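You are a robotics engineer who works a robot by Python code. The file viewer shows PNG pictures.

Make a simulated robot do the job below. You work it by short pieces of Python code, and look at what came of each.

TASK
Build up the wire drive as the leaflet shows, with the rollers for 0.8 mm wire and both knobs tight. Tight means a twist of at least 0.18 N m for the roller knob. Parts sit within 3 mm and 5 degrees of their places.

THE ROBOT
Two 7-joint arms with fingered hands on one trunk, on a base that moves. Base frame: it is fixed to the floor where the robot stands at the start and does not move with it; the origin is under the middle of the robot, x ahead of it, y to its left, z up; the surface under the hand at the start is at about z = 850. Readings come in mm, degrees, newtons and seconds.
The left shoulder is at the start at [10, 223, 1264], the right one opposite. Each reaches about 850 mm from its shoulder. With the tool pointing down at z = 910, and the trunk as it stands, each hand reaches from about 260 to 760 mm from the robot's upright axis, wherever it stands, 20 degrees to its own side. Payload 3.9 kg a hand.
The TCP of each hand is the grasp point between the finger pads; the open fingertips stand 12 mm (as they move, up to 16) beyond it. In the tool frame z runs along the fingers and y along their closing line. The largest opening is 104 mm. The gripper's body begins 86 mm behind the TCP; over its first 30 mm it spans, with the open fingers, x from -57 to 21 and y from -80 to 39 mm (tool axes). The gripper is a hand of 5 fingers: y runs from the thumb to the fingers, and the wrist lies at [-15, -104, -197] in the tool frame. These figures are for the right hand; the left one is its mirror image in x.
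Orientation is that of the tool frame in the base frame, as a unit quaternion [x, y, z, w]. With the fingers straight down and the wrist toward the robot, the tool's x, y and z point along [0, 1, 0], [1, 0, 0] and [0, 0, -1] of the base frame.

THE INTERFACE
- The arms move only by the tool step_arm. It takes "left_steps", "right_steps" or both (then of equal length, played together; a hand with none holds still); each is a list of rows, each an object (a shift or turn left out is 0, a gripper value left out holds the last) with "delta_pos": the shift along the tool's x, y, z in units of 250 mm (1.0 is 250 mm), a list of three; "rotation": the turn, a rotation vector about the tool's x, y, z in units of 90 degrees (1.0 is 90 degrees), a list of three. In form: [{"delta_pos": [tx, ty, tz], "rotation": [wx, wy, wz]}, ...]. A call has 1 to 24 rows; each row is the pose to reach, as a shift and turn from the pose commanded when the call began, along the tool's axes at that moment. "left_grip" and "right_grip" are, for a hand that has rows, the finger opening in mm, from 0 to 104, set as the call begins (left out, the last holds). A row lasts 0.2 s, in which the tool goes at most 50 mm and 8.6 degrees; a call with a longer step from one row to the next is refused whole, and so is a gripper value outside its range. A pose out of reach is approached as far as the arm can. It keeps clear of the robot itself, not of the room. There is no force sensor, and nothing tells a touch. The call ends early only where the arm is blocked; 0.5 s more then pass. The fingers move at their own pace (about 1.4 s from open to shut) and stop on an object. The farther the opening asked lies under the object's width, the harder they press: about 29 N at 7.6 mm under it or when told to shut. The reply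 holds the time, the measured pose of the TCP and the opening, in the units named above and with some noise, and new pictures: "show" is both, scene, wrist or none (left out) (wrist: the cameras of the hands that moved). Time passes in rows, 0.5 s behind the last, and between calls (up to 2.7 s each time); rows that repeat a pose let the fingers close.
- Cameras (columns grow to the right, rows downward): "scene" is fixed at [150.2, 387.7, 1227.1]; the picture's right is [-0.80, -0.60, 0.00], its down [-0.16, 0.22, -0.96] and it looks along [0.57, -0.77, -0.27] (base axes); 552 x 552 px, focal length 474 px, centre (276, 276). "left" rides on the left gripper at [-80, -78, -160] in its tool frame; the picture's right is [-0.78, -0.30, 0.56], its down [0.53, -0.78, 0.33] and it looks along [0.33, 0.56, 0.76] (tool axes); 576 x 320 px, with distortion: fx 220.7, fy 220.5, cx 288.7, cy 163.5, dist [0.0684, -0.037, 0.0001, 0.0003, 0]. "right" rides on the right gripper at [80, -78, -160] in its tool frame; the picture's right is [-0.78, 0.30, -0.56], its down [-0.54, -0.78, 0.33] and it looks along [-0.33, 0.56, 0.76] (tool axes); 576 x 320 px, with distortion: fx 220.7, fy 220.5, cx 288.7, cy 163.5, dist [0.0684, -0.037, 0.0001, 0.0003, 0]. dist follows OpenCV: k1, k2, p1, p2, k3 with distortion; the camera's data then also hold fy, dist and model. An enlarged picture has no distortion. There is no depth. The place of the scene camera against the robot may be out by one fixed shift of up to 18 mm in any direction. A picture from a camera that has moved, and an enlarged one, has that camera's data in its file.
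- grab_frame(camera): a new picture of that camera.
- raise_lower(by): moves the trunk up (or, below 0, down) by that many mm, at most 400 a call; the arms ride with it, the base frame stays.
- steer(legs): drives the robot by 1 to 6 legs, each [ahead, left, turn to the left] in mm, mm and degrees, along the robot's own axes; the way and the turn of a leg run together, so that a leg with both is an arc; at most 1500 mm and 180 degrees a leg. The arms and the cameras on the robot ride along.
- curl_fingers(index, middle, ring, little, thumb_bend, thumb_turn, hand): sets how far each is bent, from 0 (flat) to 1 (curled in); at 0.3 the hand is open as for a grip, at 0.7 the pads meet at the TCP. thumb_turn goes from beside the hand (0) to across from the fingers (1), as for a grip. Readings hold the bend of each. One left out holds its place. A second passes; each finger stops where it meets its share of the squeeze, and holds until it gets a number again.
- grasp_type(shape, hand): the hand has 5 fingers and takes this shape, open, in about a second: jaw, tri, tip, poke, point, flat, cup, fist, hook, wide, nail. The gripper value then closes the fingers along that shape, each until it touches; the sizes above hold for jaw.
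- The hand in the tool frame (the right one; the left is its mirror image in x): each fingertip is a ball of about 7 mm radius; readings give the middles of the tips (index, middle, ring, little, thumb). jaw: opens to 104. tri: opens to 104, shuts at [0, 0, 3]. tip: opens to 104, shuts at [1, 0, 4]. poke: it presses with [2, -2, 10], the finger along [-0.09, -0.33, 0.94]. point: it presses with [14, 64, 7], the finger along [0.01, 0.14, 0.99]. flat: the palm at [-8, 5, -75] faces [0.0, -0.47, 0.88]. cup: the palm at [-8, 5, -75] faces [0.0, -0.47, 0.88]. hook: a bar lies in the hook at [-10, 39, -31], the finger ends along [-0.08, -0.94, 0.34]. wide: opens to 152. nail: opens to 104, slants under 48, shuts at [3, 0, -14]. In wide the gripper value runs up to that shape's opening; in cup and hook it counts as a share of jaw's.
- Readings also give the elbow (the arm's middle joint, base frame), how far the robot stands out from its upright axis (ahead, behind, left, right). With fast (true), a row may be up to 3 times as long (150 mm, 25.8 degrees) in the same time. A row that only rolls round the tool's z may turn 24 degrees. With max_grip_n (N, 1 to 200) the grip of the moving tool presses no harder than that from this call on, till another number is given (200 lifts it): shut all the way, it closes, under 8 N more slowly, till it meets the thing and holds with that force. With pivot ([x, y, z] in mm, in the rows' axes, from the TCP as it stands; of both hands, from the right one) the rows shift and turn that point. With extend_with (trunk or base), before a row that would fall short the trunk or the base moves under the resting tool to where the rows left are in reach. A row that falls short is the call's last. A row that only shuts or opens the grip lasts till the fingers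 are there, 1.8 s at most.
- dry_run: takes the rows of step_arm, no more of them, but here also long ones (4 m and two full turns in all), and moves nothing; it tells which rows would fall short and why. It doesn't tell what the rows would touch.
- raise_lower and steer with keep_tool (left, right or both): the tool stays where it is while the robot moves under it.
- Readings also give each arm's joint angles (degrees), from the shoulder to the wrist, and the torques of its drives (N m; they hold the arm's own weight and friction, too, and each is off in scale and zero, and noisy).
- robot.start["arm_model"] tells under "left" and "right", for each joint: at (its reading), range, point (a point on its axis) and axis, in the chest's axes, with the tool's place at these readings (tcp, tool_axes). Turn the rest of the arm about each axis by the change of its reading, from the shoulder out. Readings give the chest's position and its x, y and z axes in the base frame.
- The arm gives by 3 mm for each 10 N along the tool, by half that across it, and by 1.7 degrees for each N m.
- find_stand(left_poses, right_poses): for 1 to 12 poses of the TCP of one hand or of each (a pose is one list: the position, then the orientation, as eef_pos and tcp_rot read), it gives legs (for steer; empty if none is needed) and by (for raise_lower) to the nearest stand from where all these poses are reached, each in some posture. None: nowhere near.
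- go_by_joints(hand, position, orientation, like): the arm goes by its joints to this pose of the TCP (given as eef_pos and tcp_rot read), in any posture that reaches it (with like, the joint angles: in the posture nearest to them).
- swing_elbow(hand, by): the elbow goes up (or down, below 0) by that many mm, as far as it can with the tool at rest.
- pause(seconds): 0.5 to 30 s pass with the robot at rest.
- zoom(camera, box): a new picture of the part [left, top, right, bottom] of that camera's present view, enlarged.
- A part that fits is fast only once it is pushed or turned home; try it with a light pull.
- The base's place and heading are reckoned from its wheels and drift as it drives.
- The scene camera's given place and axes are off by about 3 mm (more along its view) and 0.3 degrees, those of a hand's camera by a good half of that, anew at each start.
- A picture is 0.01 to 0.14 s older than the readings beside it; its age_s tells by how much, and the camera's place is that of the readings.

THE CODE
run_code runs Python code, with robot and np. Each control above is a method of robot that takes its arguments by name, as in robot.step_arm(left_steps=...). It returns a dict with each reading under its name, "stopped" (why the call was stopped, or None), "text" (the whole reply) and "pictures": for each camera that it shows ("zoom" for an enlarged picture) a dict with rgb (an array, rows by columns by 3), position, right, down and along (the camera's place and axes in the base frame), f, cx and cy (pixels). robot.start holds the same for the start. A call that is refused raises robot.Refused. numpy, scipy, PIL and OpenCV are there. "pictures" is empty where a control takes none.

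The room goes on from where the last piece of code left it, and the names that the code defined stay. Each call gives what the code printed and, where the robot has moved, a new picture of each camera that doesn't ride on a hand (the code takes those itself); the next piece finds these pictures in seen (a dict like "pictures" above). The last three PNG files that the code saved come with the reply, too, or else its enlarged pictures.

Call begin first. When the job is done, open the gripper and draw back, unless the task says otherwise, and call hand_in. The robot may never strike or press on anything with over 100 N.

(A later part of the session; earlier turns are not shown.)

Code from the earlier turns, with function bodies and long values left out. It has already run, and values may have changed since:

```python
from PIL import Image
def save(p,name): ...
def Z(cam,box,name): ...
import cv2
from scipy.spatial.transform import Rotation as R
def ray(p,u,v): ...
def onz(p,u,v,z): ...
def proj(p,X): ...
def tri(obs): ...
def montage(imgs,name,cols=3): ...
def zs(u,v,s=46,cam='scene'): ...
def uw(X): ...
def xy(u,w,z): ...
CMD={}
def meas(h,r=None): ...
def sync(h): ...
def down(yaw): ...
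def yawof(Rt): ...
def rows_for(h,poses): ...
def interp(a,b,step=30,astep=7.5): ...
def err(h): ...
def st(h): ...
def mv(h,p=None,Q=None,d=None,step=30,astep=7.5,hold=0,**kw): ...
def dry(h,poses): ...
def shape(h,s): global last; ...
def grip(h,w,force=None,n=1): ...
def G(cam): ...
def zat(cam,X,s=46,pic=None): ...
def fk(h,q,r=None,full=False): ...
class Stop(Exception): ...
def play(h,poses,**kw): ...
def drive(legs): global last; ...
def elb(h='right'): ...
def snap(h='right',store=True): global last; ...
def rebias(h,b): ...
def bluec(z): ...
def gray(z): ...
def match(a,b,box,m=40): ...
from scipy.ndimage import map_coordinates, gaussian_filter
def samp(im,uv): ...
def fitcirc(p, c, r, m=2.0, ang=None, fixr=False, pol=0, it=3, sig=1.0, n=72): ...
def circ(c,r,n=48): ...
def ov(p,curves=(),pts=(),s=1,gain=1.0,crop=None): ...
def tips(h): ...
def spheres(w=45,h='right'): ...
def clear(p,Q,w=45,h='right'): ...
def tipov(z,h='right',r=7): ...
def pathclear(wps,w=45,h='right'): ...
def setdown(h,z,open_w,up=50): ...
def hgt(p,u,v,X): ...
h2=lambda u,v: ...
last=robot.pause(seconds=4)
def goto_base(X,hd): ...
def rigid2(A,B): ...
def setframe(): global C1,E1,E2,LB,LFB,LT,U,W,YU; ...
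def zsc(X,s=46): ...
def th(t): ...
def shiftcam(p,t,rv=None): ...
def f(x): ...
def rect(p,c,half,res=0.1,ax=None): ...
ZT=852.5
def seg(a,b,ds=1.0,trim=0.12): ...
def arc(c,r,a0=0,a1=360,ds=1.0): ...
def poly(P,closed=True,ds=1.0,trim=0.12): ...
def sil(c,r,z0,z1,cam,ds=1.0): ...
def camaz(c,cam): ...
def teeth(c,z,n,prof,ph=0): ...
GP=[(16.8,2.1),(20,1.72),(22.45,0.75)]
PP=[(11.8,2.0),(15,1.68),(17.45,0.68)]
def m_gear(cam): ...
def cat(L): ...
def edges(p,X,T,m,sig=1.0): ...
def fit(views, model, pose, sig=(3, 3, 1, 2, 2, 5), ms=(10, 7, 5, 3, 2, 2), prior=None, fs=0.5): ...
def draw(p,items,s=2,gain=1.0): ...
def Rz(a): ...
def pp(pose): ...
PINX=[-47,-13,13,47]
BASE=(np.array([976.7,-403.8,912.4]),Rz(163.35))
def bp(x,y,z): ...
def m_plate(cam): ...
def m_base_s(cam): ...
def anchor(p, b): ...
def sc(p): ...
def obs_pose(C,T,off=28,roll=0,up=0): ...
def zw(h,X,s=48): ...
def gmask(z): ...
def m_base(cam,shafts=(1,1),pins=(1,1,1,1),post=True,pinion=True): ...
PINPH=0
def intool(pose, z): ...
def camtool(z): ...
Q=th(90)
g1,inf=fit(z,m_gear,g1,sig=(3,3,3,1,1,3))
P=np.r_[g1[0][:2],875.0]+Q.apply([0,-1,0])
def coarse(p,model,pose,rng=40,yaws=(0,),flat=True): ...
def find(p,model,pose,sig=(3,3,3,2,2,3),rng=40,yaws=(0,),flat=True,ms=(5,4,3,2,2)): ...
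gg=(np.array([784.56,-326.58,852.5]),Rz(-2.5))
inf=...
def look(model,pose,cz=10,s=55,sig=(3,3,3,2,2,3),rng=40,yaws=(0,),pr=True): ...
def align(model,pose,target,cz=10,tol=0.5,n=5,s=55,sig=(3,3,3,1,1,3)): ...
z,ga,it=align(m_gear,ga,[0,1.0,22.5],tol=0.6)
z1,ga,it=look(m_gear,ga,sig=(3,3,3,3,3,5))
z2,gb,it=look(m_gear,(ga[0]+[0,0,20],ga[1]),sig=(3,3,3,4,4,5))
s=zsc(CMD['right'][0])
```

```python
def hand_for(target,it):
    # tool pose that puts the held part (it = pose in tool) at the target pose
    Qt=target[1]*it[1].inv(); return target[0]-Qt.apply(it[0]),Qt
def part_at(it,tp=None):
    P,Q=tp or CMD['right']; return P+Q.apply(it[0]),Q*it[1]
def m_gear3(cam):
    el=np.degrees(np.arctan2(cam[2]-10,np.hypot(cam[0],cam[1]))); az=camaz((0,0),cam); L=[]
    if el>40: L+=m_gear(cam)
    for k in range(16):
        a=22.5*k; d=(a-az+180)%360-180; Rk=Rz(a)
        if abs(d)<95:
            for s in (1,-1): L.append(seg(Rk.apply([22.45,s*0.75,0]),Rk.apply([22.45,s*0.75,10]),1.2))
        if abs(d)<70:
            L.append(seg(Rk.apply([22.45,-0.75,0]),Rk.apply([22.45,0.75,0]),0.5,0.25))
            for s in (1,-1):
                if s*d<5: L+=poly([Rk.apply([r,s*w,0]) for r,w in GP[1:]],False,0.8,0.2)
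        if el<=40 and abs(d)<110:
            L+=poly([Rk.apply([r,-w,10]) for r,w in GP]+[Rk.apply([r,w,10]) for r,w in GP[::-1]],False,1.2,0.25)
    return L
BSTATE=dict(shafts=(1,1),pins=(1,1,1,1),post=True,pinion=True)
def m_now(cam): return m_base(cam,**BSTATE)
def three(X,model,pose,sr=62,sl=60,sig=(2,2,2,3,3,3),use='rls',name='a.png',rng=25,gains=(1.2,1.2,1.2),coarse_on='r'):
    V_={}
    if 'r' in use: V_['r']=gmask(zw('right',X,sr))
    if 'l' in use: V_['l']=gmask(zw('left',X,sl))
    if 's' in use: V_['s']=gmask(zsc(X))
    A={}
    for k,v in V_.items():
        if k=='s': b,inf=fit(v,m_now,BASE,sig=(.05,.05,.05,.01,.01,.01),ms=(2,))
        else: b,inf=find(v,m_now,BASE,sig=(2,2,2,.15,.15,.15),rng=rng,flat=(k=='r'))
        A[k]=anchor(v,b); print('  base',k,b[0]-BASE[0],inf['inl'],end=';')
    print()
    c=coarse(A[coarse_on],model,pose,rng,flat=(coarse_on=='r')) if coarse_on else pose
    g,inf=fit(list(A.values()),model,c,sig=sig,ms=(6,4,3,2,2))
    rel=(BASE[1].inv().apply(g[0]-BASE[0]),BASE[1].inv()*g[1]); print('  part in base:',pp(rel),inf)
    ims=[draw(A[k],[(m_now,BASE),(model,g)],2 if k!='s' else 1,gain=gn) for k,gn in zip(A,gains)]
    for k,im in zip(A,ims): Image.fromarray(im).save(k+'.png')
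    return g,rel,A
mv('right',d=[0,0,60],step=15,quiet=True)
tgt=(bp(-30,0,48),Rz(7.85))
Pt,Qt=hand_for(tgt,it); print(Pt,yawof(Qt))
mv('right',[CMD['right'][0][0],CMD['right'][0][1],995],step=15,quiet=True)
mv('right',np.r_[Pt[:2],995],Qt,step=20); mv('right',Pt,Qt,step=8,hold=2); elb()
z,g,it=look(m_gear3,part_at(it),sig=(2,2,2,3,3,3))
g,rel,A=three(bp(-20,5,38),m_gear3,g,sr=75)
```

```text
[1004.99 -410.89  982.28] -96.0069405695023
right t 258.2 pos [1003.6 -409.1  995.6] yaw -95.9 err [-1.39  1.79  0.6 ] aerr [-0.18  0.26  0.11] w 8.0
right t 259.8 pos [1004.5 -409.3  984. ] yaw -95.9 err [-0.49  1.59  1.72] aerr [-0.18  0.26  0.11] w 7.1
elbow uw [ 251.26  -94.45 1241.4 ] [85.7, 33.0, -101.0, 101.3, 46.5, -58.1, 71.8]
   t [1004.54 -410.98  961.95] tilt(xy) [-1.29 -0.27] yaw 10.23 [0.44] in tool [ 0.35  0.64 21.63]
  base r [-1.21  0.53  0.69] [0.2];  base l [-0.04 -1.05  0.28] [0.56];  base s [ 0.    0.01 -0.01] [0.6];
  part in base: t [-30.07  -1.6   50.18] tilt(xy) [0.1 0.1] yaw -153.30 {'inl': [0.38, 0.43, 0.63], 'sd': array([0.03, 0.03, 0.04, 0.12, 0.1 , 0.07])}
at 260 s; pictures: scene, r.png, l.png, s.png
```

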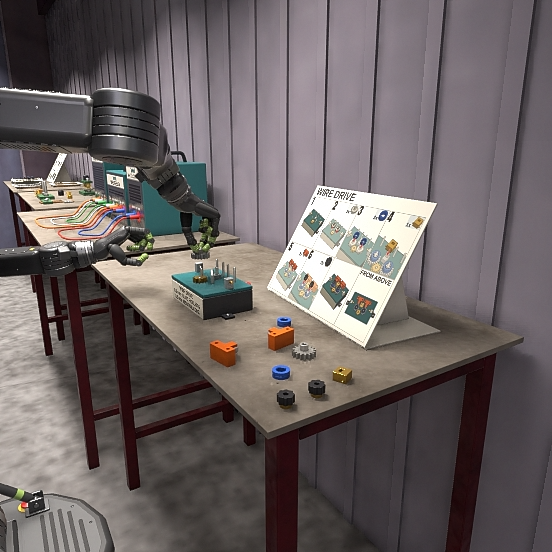

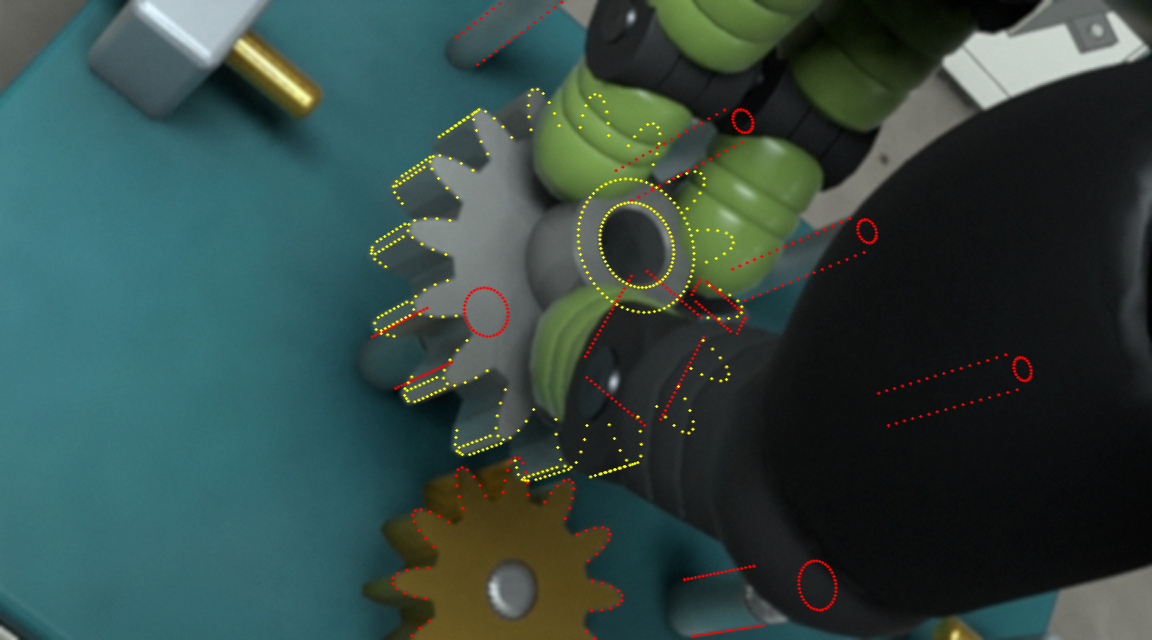

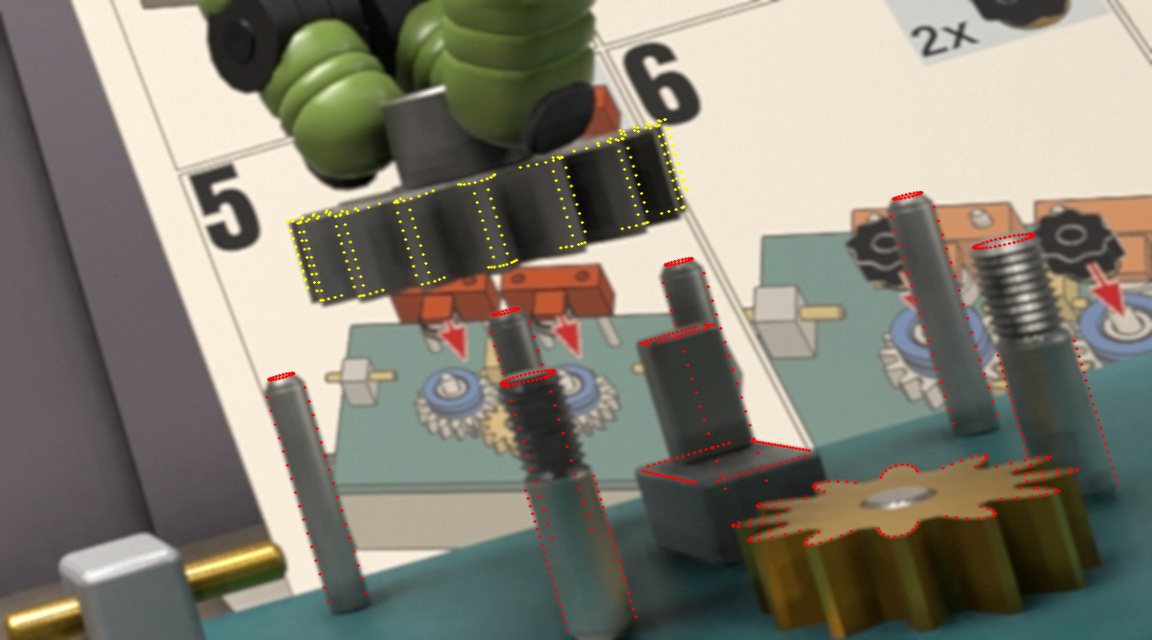

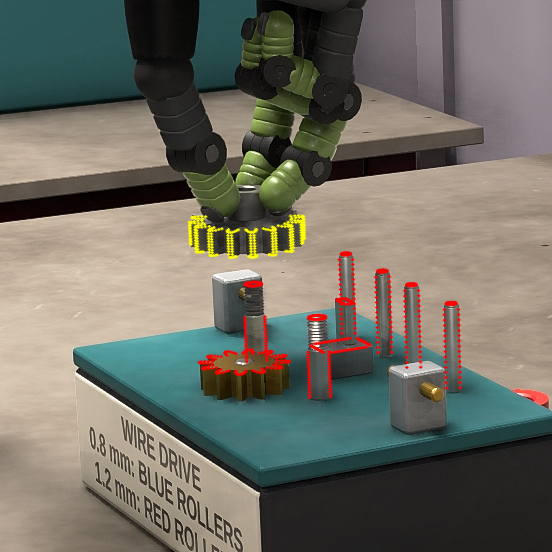

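```python
def wrapd(a,per): return (a+per/2)%per-per/2
def nudge(g,txyz,yaw=None,per=360,level=True,gain=1.0,step=3,hold=2):
    # move the held part from measured pose g to txyz (base frame), level, with yaw (base frame, modulo per)
    zax=g[1].apply([0,0,1]); ax=np.cross(zax,[0,0,1.]); Rl=R.from_rotvec(ax*(1 if level else 0))
    if yaw is not None:
        xa=(BASE[1].inv()*Rl*g[1]).apply([1,0,0]); Rl=Rz(wrapd(yaw-np.degrees(np.arctan2(xa[1],xa[0])),per))*Rl
    T=bp(*txyz); d=T-g[0]; d[:2]*=gain
    P,Q=CMD['right']; Pn=g[0]+d+Rl.apply(P-g[0])
    mv('right',Pn,Rl*Q,step=step,astep=2,hold=hold,quiet=True)
    return (g[0]+d,Rl*g[1])
def servo(g,model,txyz,yaw=None,per=360,tol=0.35,n=5,X=None,**kw):
    for i in range(n):
        zax=g[1].apply([0,0,1]); 
        g=nudge(g,txyz,yaw,per,level=np.degrees(np.hypot(*zax[:2]))>0.6,gain=1 if i==0 else 0.8)
        g,rel,A=three(bp(txyz[0]*0.7,txyz[1]*0.7+5,32) if X is None else X,model,g,**kw)
        if np.hypot(*(rel[0][:2]-np.array(txyz[:2])))<tol: break
    return g,rel,A
g,rel,A=servo(g,m_gear3,(-30,0,36.5),2.0,22.5,sr=75)
```

```text
base r [-1.12  1.51 -0.32] [0.12];  base l [-0.05 -1.01  0.31] [0.53];  base s [ 0.01  0.02 -0.01] [0.62];
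  part in base: t [-30.48   0.11  35.58] tilt(xy) [1.27 1.04] yaw -155.13 {'inl': [0.42, 0.4, 0.6], 'sd': array([0.03, 0.02, 0.04, 0.12, 0.1 , 0.07])}
  base r [-0.85 -0.14  0.29] [0.16];  base l [-0.23 -1.09  0.23] [0.52];  base s [ 0.    0.02 -0.03] [0.62];
  part in base: t [-30.95  -0.51  37.28] tilt(xy) [1.47 0.79] yaw -154.43 {'inl': [0.41, 0.4, 0.61], 'sd': array([0.03, 0.03, 0.04, 0.12, 0.1 , 0.08])}
  base r [-1.09  1.23 -0.15] [0.17];  base l [-0.23 -1.14  0.24] [0.51];  base s [ 0.01  0.02 -0.02] [0.62];
  part in base: t [-29.9    0.04  36.71] tilt(xy) [ 0.25 -0.14] yaw -156.00 {'inl': [0.38, 0.5, 0.58], 'sd': array([0.03, 0.02, 0.03, 0.11, 0.1 , 0.07])}
at 263 s; pictures: scene, r.png, l.png, s.png
```

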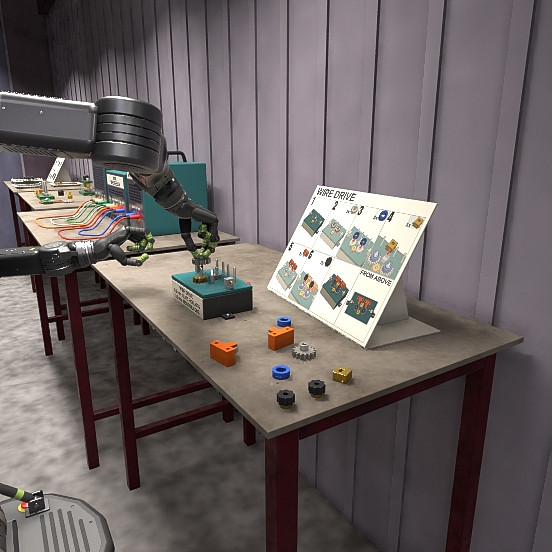

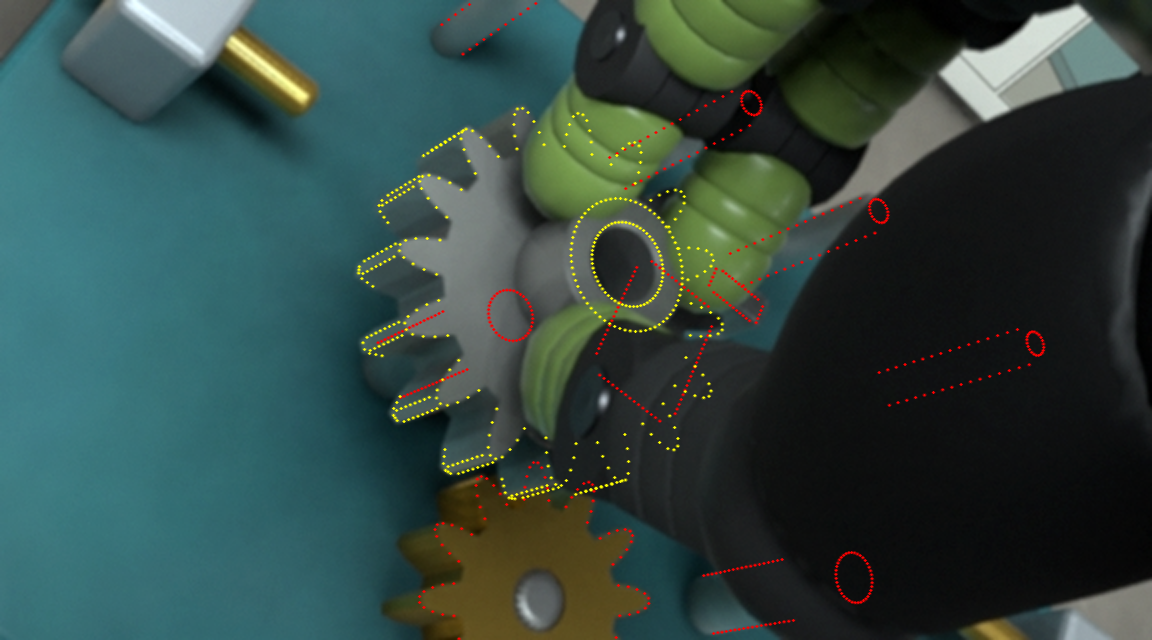

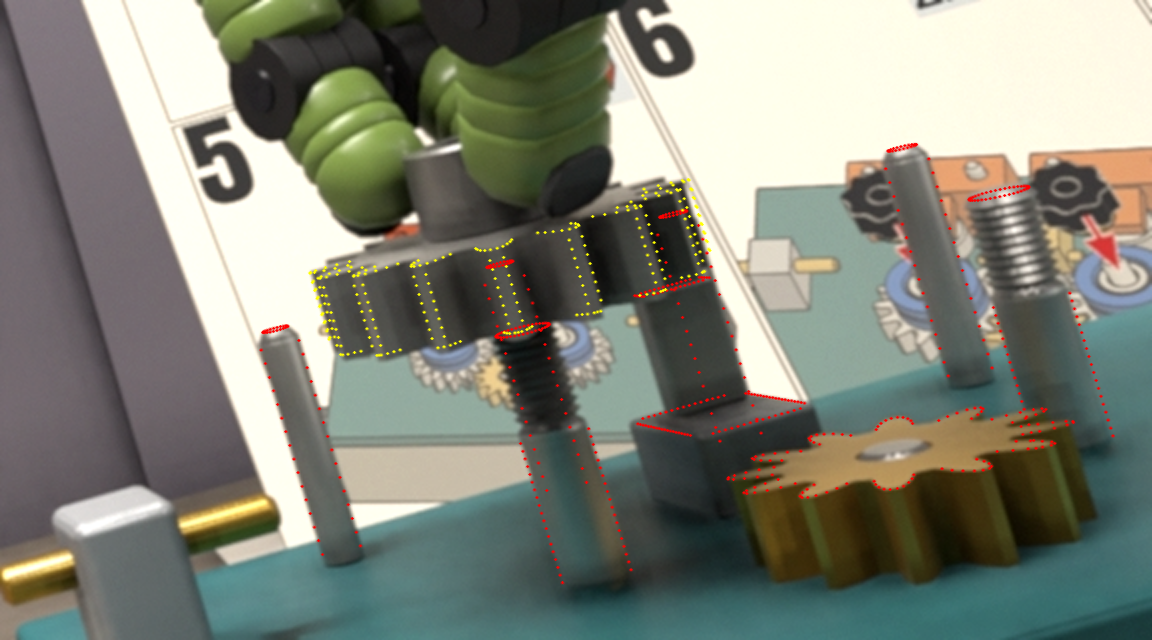

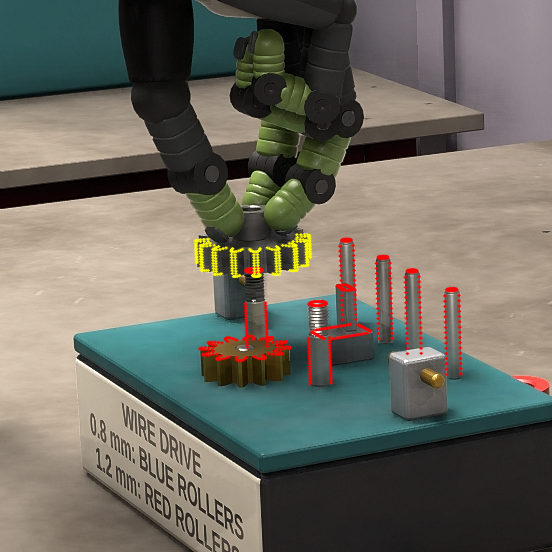

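```python
def lower(g,model,zs_,tolz=2.0,X=None,step=1.5,**kw):
    for zt in zs_:
        z0=g[0][2]-BASE[0][2]
        mv('right',d=[0,0,zt-z0],step=step,hold=2,quiet=True); e,_=err('right')
        print('aim',zt,'arm err',e,'w',last['right_width'])
        g,rel,A=three(X,model,(g[0]+[0,0,zt-z0],g[1]),**kw)
        if abs(rel[0][2]-zt)>tolz or np.degrees(np.hypot(*g[1].apply([0,0,1])[:2]))>4: print('  !! not following'); return g,rel,A,False
    return g,rel,A,True
XL=bp(-20,5,27)
g,rel,A,ok=lower(g,m_gear3,[31,25,19,13.5],X=XL,sr=75)
```

```text
aim 31 arm err [0.6  1.77 1.81] w 7.1
  base r [-2.06  0.4  -0.52] [0.14];  base l [-0.07 -1.1   0.28] [0.52];  base s [-0.    0.01 -0.03] [0.63];
  part in base: t [-29.85  -0.7   31.09] tilt(xy) [ 0.3  -0.15] yaw -155.67 {'inl': [0.4, 0.41, 0.58], 'sd': array([0.03, 0.03, 0.04, 0.12, 0.1 , 0.07])}
aim 25 arm err [1.1  0.77 0.7 ] w 7.3
  base r [-7.87 -7.49 -0.37] [0.09];  base l [-0.36 -1.31  0.22] [0.58];  base s [-0.01  0.01 -0.02] [0.6];
  part in base: t [-34.35 -10.83  25.48] tilt(xy) [1.53 1.49] yaw -154.12 {'inl': [0.16, 0.37, 0.23], 'sd': array([0.05, 0.04, 0.04, 0.17, 0.12, 0.11])}
aim 19 arm err [0.2  0.87 0.18] w 6.6
  base r [-0.32  1.31  0.43] [0.11];  base l [-0.42 -1.33  0.21] [0.49];  base s [-0.01 -0.   -0.03] [0.56];
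  part in base: t [-30.34  -0.8   18.04] tilt(xy) [0.03 0.13] yaw -155.78 {'inl': [0.35, 0.33, 0.34], 'sd': array([0.04, 0.03, 0.04, 0.13, 0.12, 0.08])}
aim 13.5 arm err [-0.3  -0.13  0.12] w 6.8
  base r [-1.22 -2.08 -2.12] [0.09];  base l [-0.33 -1.42  0.17] [0.51];  base s [-0.01  0.   -0.03] [0.58];
  part in base: t [-28.94  -0.23  13.32] tilt(xy) [-0.51 -1.48] yaw -155.37 {'inl': [0.38, 0.25, 0.58], 'sd': array([0.04, 0.03, 0.04, 0.13, 0.11, 0.07])}
at 268 s; pictures: scene, r.png, l.png, s.png
```

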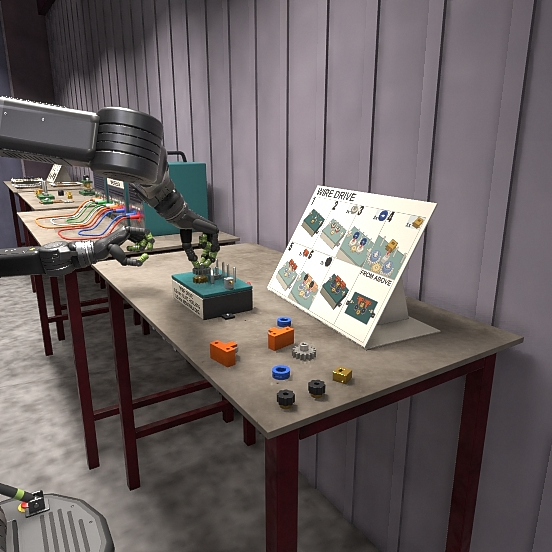

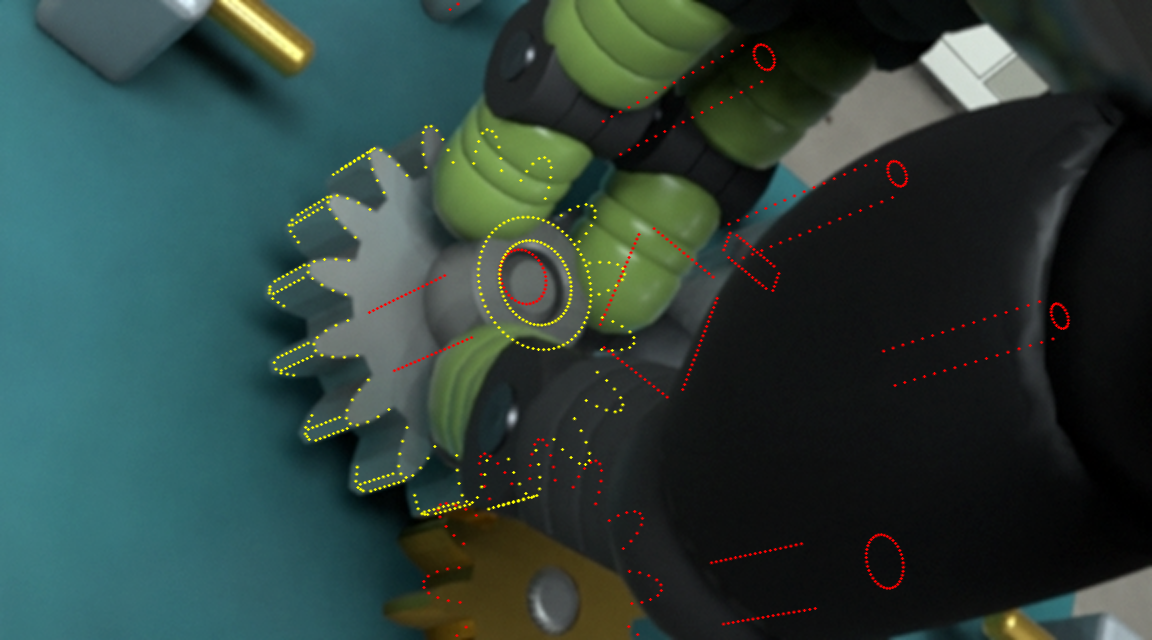

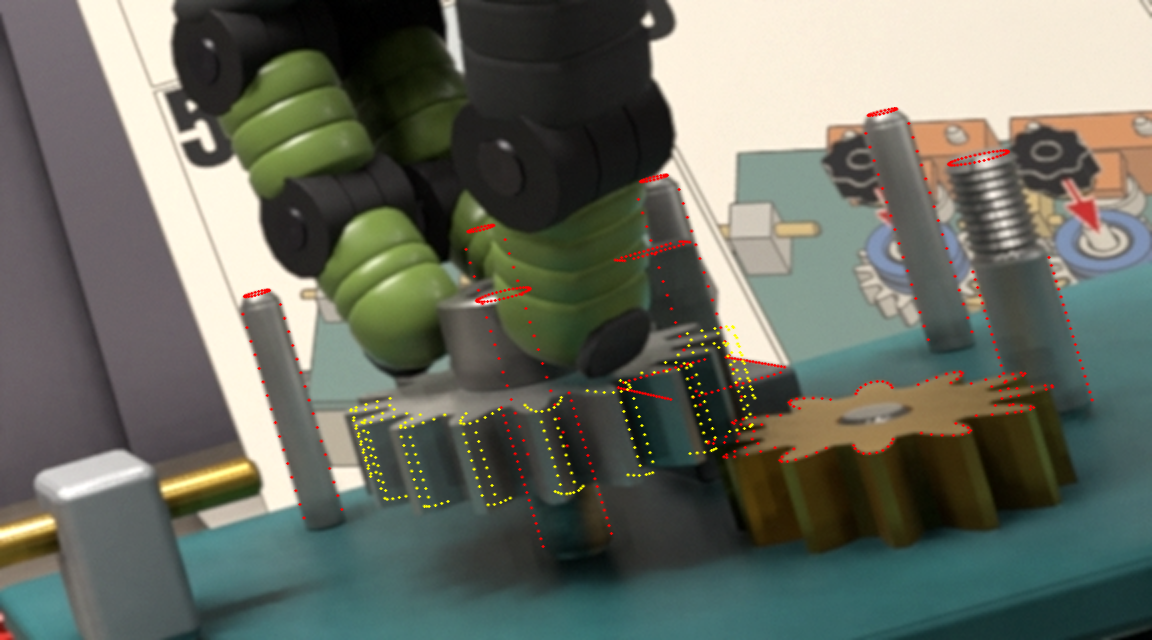

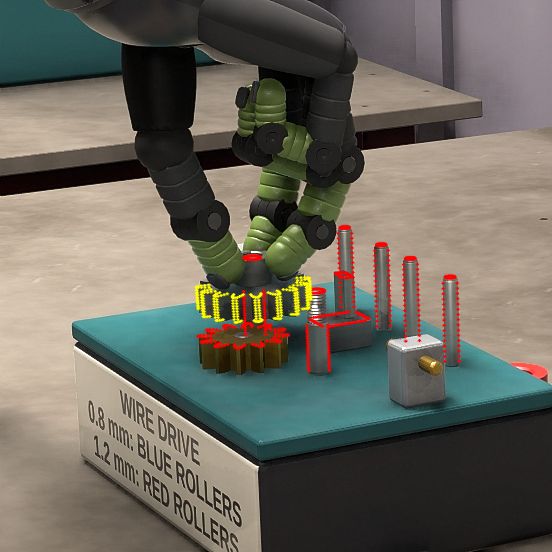

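```python
g=(bp(-30,0,13.3),BASE[1]*Rz(-155.5))
g,rel,A,ok=lower(g,m_gear3,[9,5,1.0],X=bp(-20,5,20),use='ls',coarse_on=None,tolz=1.5)
save(zw('right',CMD['right'][0]-[0,0,10],75),'r.png')
```

```text
aim 9 arm err [-0.7   1.07  0.42] w 7.0
  base l [-0.14 -1.2   0.25] [0.47];  base s [-0.    0.01 -0.02] [0.55];
  part in base: t [-29.99   0.02   8.85] tilt(xy) [-0.4  -1.41] yaw -156.47 {'inl': [0.56, 0.62], 'sd': array([0.05, 0.03, 0.04, 0.14, 0.11, 0.12])}
aim 5 arm err [-0.7   0.47  1.47] w 7.0
  base l [-0.12 -1.14  0.23] [0.45];  base s [-0.02 -0.01 -0.01] [0.57];
  part in base: t [-29.88   0.28   6.16] tilt(xy) [ 0.01 -0.47] yaw -156.48 {'inl': [0.6, 0.54], 'sd': array([0.05, 0.03, 0.04, 0.13, 0.11, 0.12])}
aim 1.0 arm err [-0.5  -0.43  1.63] w 7.3
  base l [-0.05 -1.1   0.23] [0.42];  base s [-0.01 -0.01 -0.  ] [0.53];
  part in base: t [-30.11   0.03   0.98] tilt(xy) [-0.1   0.08] yaw -156.29 {'inl': [0.66, 0.45], 'sd': array([0.05, 0.04, 0.04, 0.13, 0.11, 0.11])}
at 272 s; pictures: scene, l.png, s.png, r.png
```

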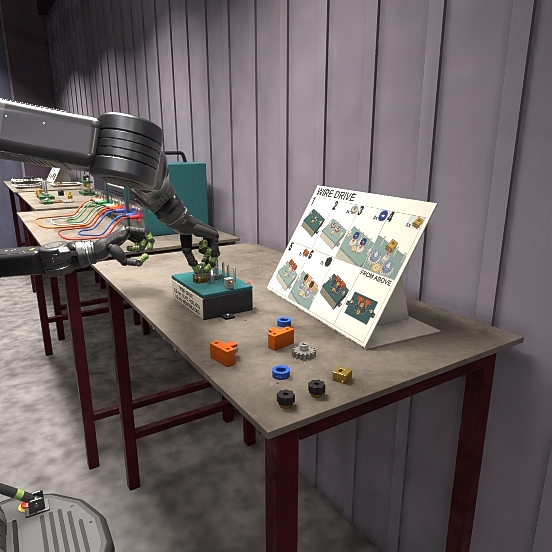

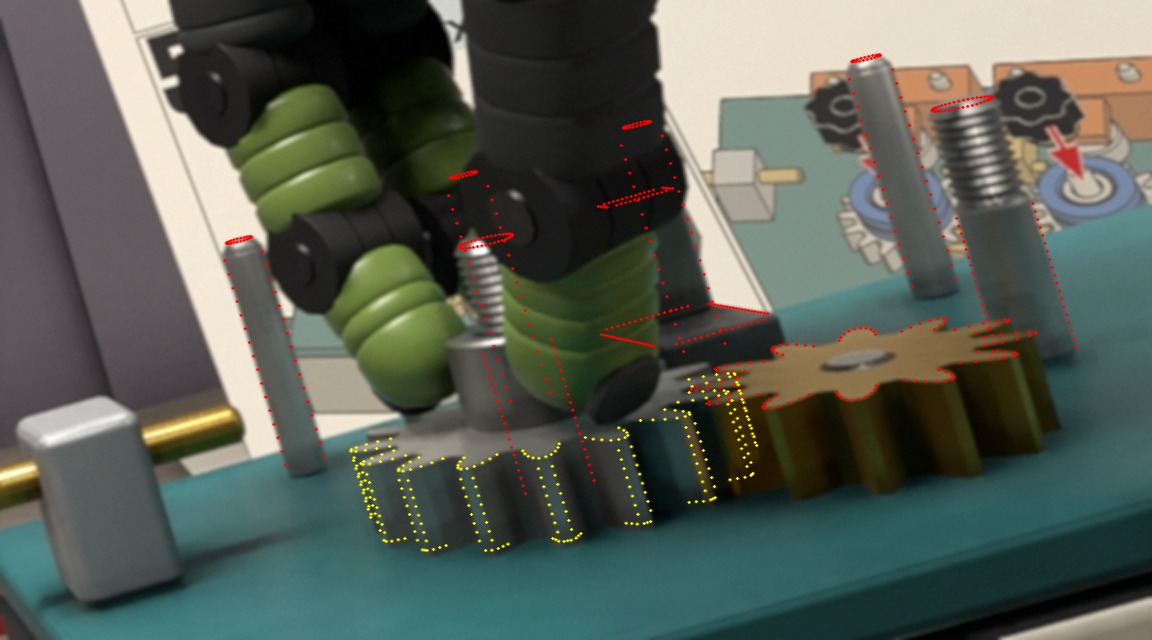

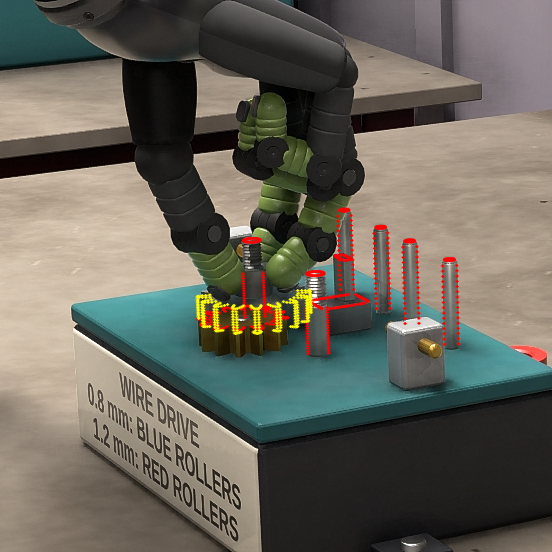

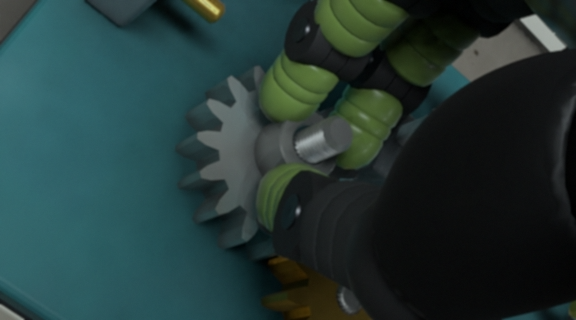

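```python
mv('right',d=[0,0,-1.2],hold=2)
grip('right',22,n=2)
mv('right',d=[0,0,55],step=8)
g,rel,A=three(bp(-10,5,20),m_gear3,(bp(-30,0,0.5),g[1]),use='ls',coarse_on=None)
Q=th(90); X2=xy(176,175,ZT)
P=X2+Q.apply([-30,10,0]); P[2]=990
mv('right',P,Q); P[2]=950; mv('right',P,hold=2); elb()
z,g2,it=look(m_gear,(X2,Rz(0)),s=55,rng=60,yaws=np.arange(-10,12,2.5),sig=(3,3,3,1,1,3))
Image.fromarray(draw(z,[(m_gear,g2)],1)).save('r.png')
```

```text
right t 272.6 pos [1004.  -412.3  934.1] yaw -99.4 err [-0.4  -0.33  2.63] aerr [-0.23 -0.13  0.12] w 7.4
grip 22 -> 21.0 [0.61, 0.62, 0.95, 0.96, 0.62, 1.0] [[8.7, 17.8, 4.4], [-7.5, 18.2, 3.8], [-24.6, -7.1, -54.5], [-36.2, -9.3, -61.4], [-0.1, -18.8, 3.0]]
right t 276.9 pos [1005.2 -412.2  987.7] yaw -99.3 err [ 0.8  -0.23  1.23] aerr [-0.23 -0.12  0.23] w 20.8
  base l [ 0.04 -1.01  0.25] [0.49];  base s [0.01 0.01 0.01] [0.59];
  part in base: t [-30.08   0.05   1.  ] tilt(xy) [-0.31 -0.02] yaw -156.18 {'inl': [0.66, 0.53], 'sd': array([0.05, 0.04, 0.03, 0.11, 0.09, 0.11])}
right t 280.7 pos [ 598.  -329.6  990.3] yaw -106.6 err [0.02 0.87 0.3 ] aerr [-0.34  0.05  0.19] w 20.8
right t 281.6 pos [ 598.5 -329.5  950.6] yaw -106.6 err [0.52 0.97 0.6 ] aerr [-0.34  0.05  0.19] w 20.8
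elbow uw [ 138.58 -206.22 1241.2 ] [82.6, 61.3, -101.9, 66.5, 90.9, -34.4, 4.9]
   t [ 628.92 -330.7   850.64] tilt(xy) [0.43 0.32] yaw -1.69 [0.87] in tool [29.8  -9.07 98.54]
at 282 s; pictures: scene, l.png, s.png, r.png
```

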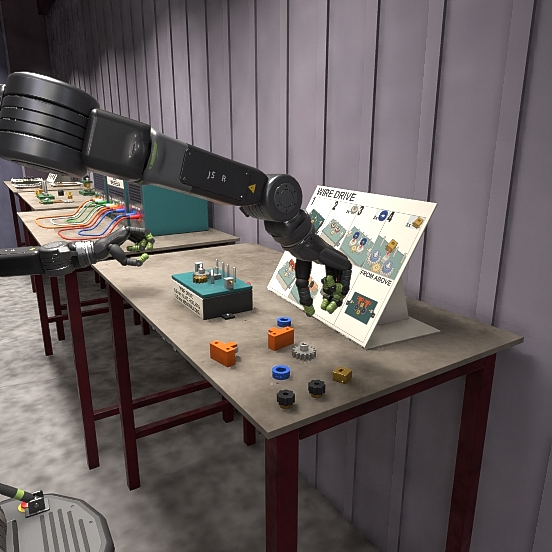

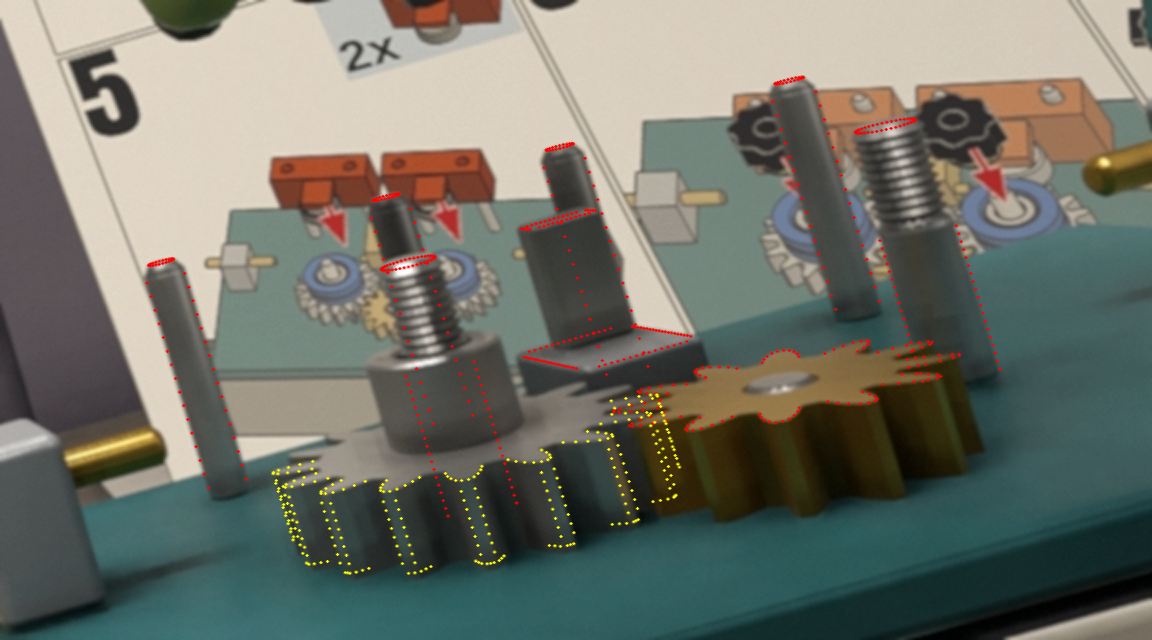

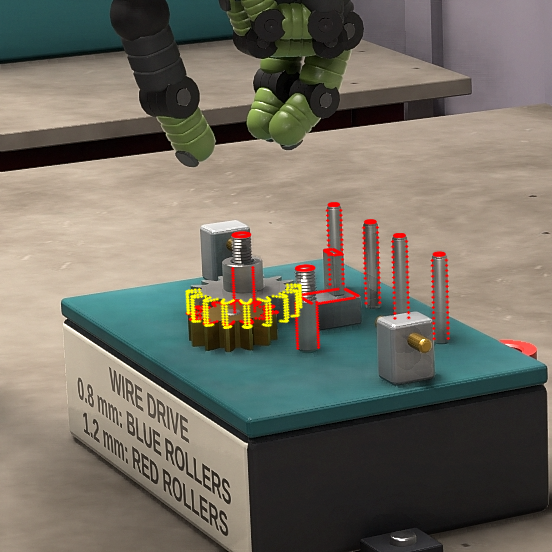

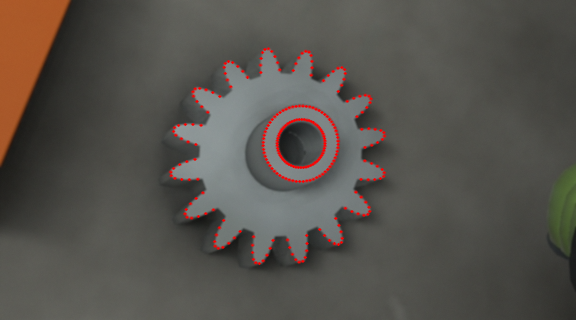

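```python
grip('right',34)
mv('right',np.r_[g2[0][:2],900],th(90),step=15,hold=1)
mv('right',np.r_[g2[0][:2],877.5]+th(90).apply([0,-1,0]),step=7,hold=2)
z,ga,it=align(m_gear,g2,[0,1.0,22.3],tol=0.6)
grip('right',0,force=12,n=3)
mv('right',d=[0,0,20],step=5,hold=2)
z2,gb,it=look(m_gear3,(ga[0]+[0,0,20],ga[1]),sig=(3,3,3,4,4,5))
assert abs(it[0][2]-22)<2
Image.fromarray(draw(z2,[(m_gear3,gb)],1)).save('r.png')
Pt,Qt=hand_for((bp(30,0,46),Rz(3.85)),it); print(Pt,yawof(Qt))
mv('right',[CMD['right'][0][0],CMD['right'][0][1],995],step=15,quiet=True)
mv('right',np.r_[Pt[:2],995],Qt,step=20); mv('right',Pt,Qt,step=8,hold=2); elb()
z,g,it=look(m_gear3,part_at(it),sig=(2,2,2,3,3,3))
g,rel,A=three(bp(20,5,35),m_gear3,g,use='ls',coarse_on='s')
```

```text
grip 34 -> 31.6 [0.57, 0.57, 0.95, 0.96, 0.58, 1.0] [[8.9, 24.0, 3.5], [-7.9, 23.7, 4.1], [-24.6, -7.1, -54.5], [-36.2, -9.3, -61.4], [0.2, -24.9, 3.3]]
right t 283.6 pos [ 628.7 -329.9  901.6] yaw -106.6 err [-0.22  0.8   1.6 ] aerr [-0.45  0.07  0.19] w 31.6
right t 284.9 pos [ 629.5 -328.9  880.2] yaw -106.6 err [0.29 0.84 2.7 ] aerr [-0.34  0.05  0.19] w 31.6
   t [ 629.83 -331.03  851.46] tilt(xy) [0.28 0.35] yaw -1.67 [0.73] in tool [ 0.65  1.83 27.05]
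   t [ 628.45 -332.24  851.71] tilt(xy) [0.31 0.43] yaw -1.71 [0.7] in tool [-0.24  0.5  22.29]
grip 0 -> 7.7 [0.68, 0.7, 0.98, 1.0, 0.65, 1.0] [[9.4, 9.0, 4.3], [-8.6, 7.8, 2.9], [-25.1, -7.4, -59.9], [-35.2, -7.6, -67.0], [0.0, -14.1, 2.9]]
right t 289.2 pos [ 628.1 -332.4  894.7] yaw -106.6 err [-1.49 -1.67  1.95] aerr [-0.32  0.16  0.19] w 7.2
   t [ 626.96 -333.67  869.47] tilt(xy) [0.76 2.07] yaw 0.08 [0.18] in tool [-0.94  2.84 24.62]
Traceback (most recent call last):
  File "code59", line 9, in <module>
    assert abs(it[0][2]-22)<2
           ^^^^^^^^^^^^^^^^^^
AssertionError
at 289 s; pictures: scene, 565_zoom.png, 568_zoom.png, 572_zoom.png
```

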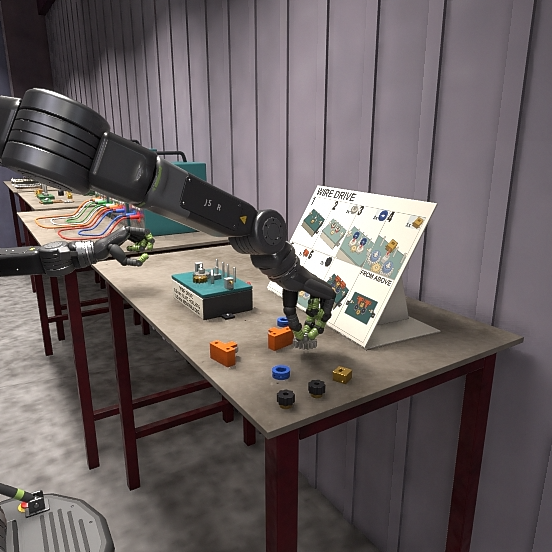

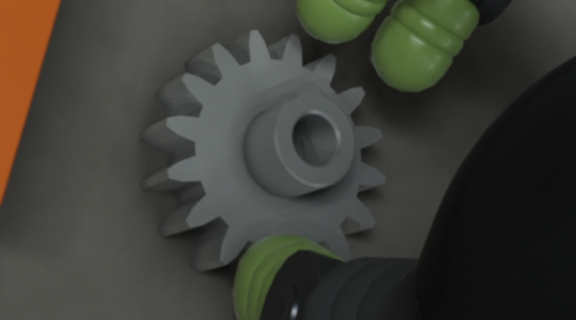

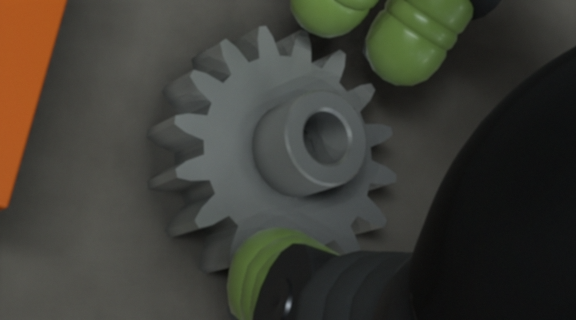

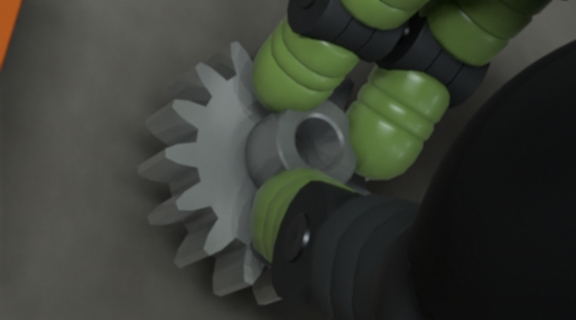

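```python
def multi(z,model,pose,yaws,tilts=((0,0),(5,0),(-5,0),(0,5),(0,-5)),sig=(3,3,3,5,5,5),rng=35,cz=10):
    best=None
    for tx,ty in tilts:
        Rt=R.from_rotvec(np.radians([tx,ty,0])); c=pose[0]+[0,0,cz]
        p0=(c+Rt.apply(pose[0]-c),Rt*pose[1])
        g,inf=find(z,model,p0,sig=sig,rng=rng,yaws=yaws,ms=(6,5,4,3,2,2))
        if best is None or inf['inl'][0]>best[1]['inl'][0]: best=(g,inf)
    return best
gb,inf=multi(z2,m_gear3,(ga[0]+[0,0,20],ga[1]),np.arange(-10,12,2.5)); it=intool(gb,z2); print(pp(gb),inf,it[0])
Image.fromarray(draw(z2,[(m_gear3,gb)],2)).save('r.png'); save(zsc(CMD['right'][0]),'s.png')
```

```text
t [ 628.24 -330.79  872.13] tilt(xy) [ 1.42 -3.32] yaw -14.25 {'inl': [0.43], 'sd': array([0.09, 0.06, 0.14, 0.15, 0.17, 0.09])} [-0.54 -0.27 21.95]
at 289 s; pictures: r.png, s.png
```

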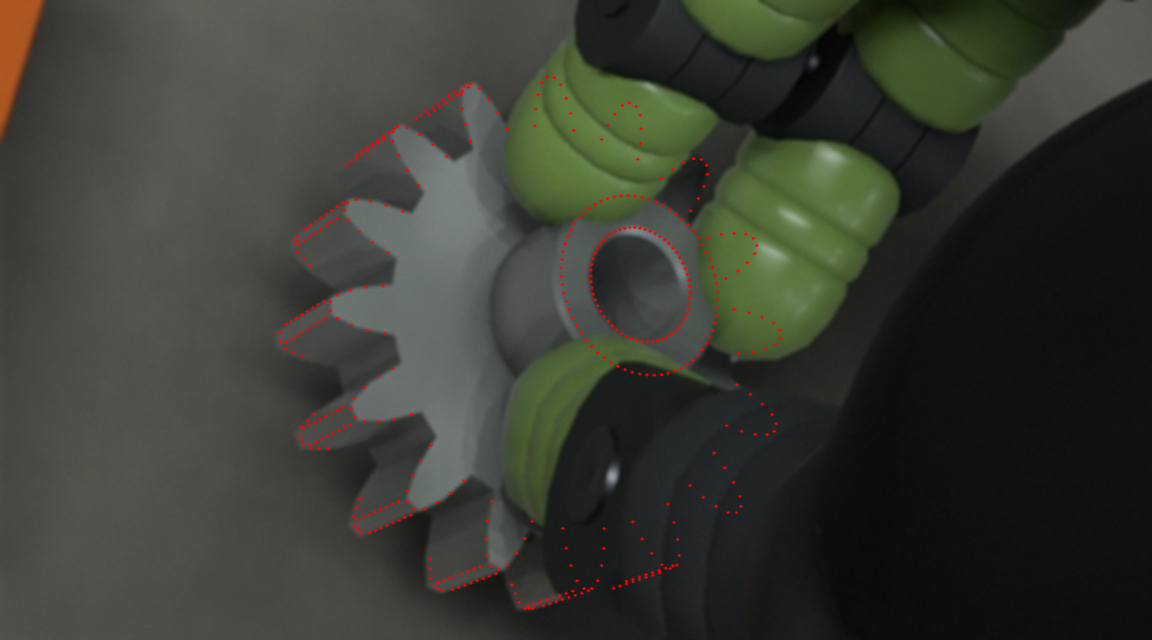

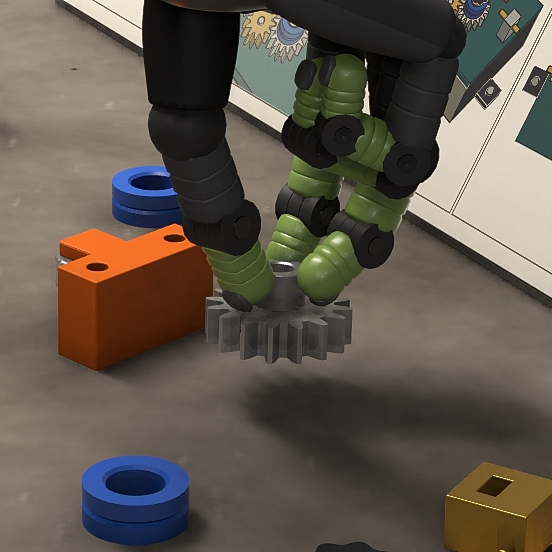

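```python
Pt,Qt=hand_for((bp(30,0,46),Rz(-18.65)),it); print(Pt,yawof(Qt))
mv('right',[CMD['right'][0][0],CMD['right'][0][1],995],step=15,quiet=True)
mv('right',np.r_[Pt[:2],995],Qt,step=20); mv('right',Pt,Qt,step=8,hold=2); elb()
z=gmask(zw('right',CMD['right'][0]-[0,0,12],55)); g,inf=multi(z,m_gear3,part_at(it),np.arange(-10,12,2.5)); it=intool(g,z); print(pp(g),inf,it[0])
Image.fromarray(draw(z,[(m_gear3,g)],1)).save('r.png')
g,rel,A=three(bp(20,5,35),m_gear3,g,use='ls',coarse_on='s')
```

```text
[ 948.   -394.22  980.34] -110.96385735793022
right t 295.6 pos [ 946.2 -393.8  995.9] yaw -110.9 err [-1.8   0.42  0.9 ] aerr [0.31 0.09 0.04] w 6.2
right t 296.4 pos [ 946.3 -393.3  981.5] yaw -110.9 err [-1.7   0.92  1.16] aerr [0.31 0.09 0.04] w 5.7
elbow uw [ 224.95 -109.71 1245.4 ] [85.9, 38.4, -101.9, 104.6, 42.5, -65.2, 83.9]
t [ 946.54 -393.8   959.12] tilt(xy) [-1.74  1.01] yaw -17.84 {'inl': [0.44], 'sd': array([0.08, 0.05, 0.14, 0.15, 0.21, 0.07])} [ 0.05 -0.62 22.46]
  base l [2.49 1.63 1.08] [0.42];  base s [ 0.   -0.01  0.04] [0.58];
  part in base: t [30.11 -0.85 47.07] tilt(xy) [ 2.47 -0.14] yaw 178.78 {'inl': [0.4, 0.62], 'sd': array([0.06, 0.03, 0.03, 0.14, 0.1 , 0.15])}
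at 296 s; pictures: scene, r.png, l.png, s.png
```

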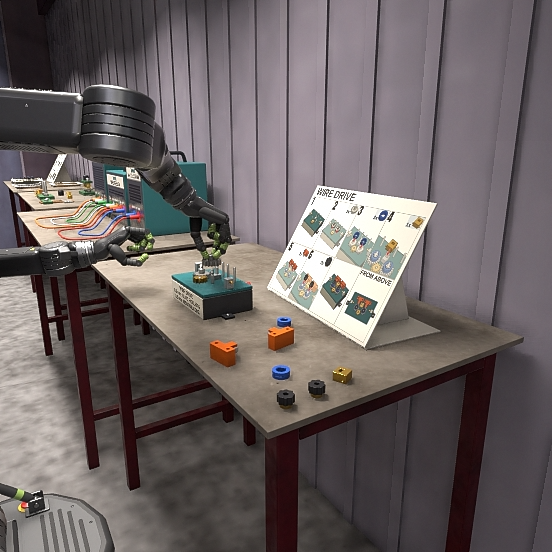

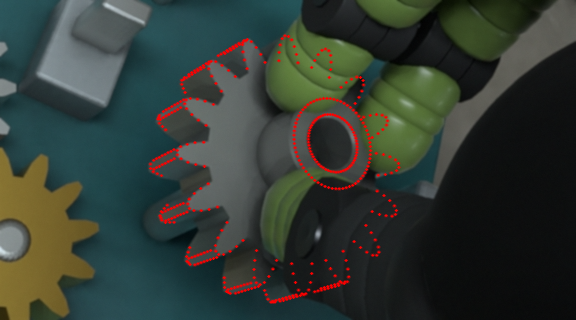

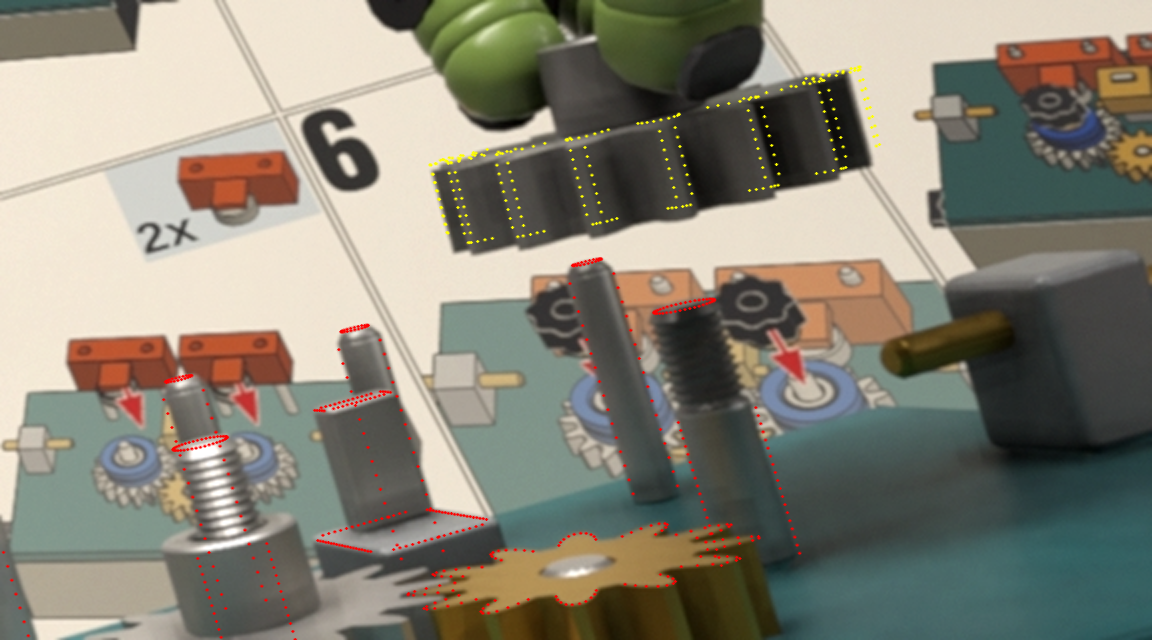

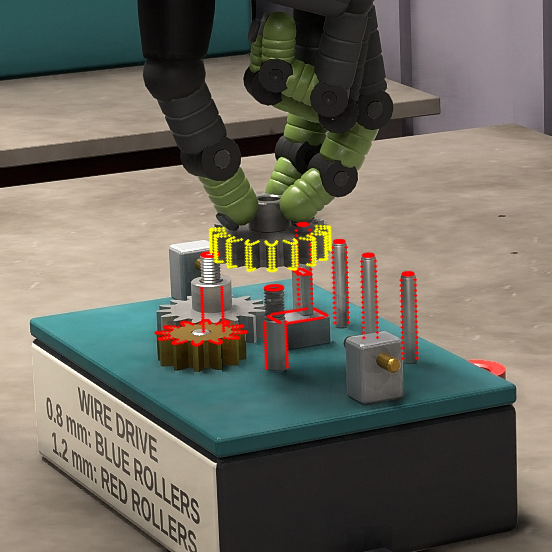

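```python
zl=gmask(zw('left',bp(28,0,42),48)); ss=gmask(zsc(bp(30,0,40)))
im=(255*(np.asarray(zl['rgb'])/255.)**0.6).astype(np.uint8)
Image.fromarray(cv2.resize(im,None,fx=2,fy=2,interpolation=cv2.INTER_CUBIC)).save('l.png')
u,v=proj(ss,bp(30,0,45)).astype(int); im=draw(ss,[],4,1.5)[(v-70)*4:(v+70)*4,(u-100)*4:(u+100)*4]; im2=draw(ss,[(m_now,BASE),(m_gear3,g)],4,1.5)[(v-70)*4:(v+70)*4,(u-100)*4:(u+100)*4]
montage([im,im2],'s.png',1)
print(zl['position'],A['l']['position'])
```

```text
[1175.5 -179.8  987.4] [1173.39 -181.96  986.91]
at 296 s; pictures: l.png, s.png
```

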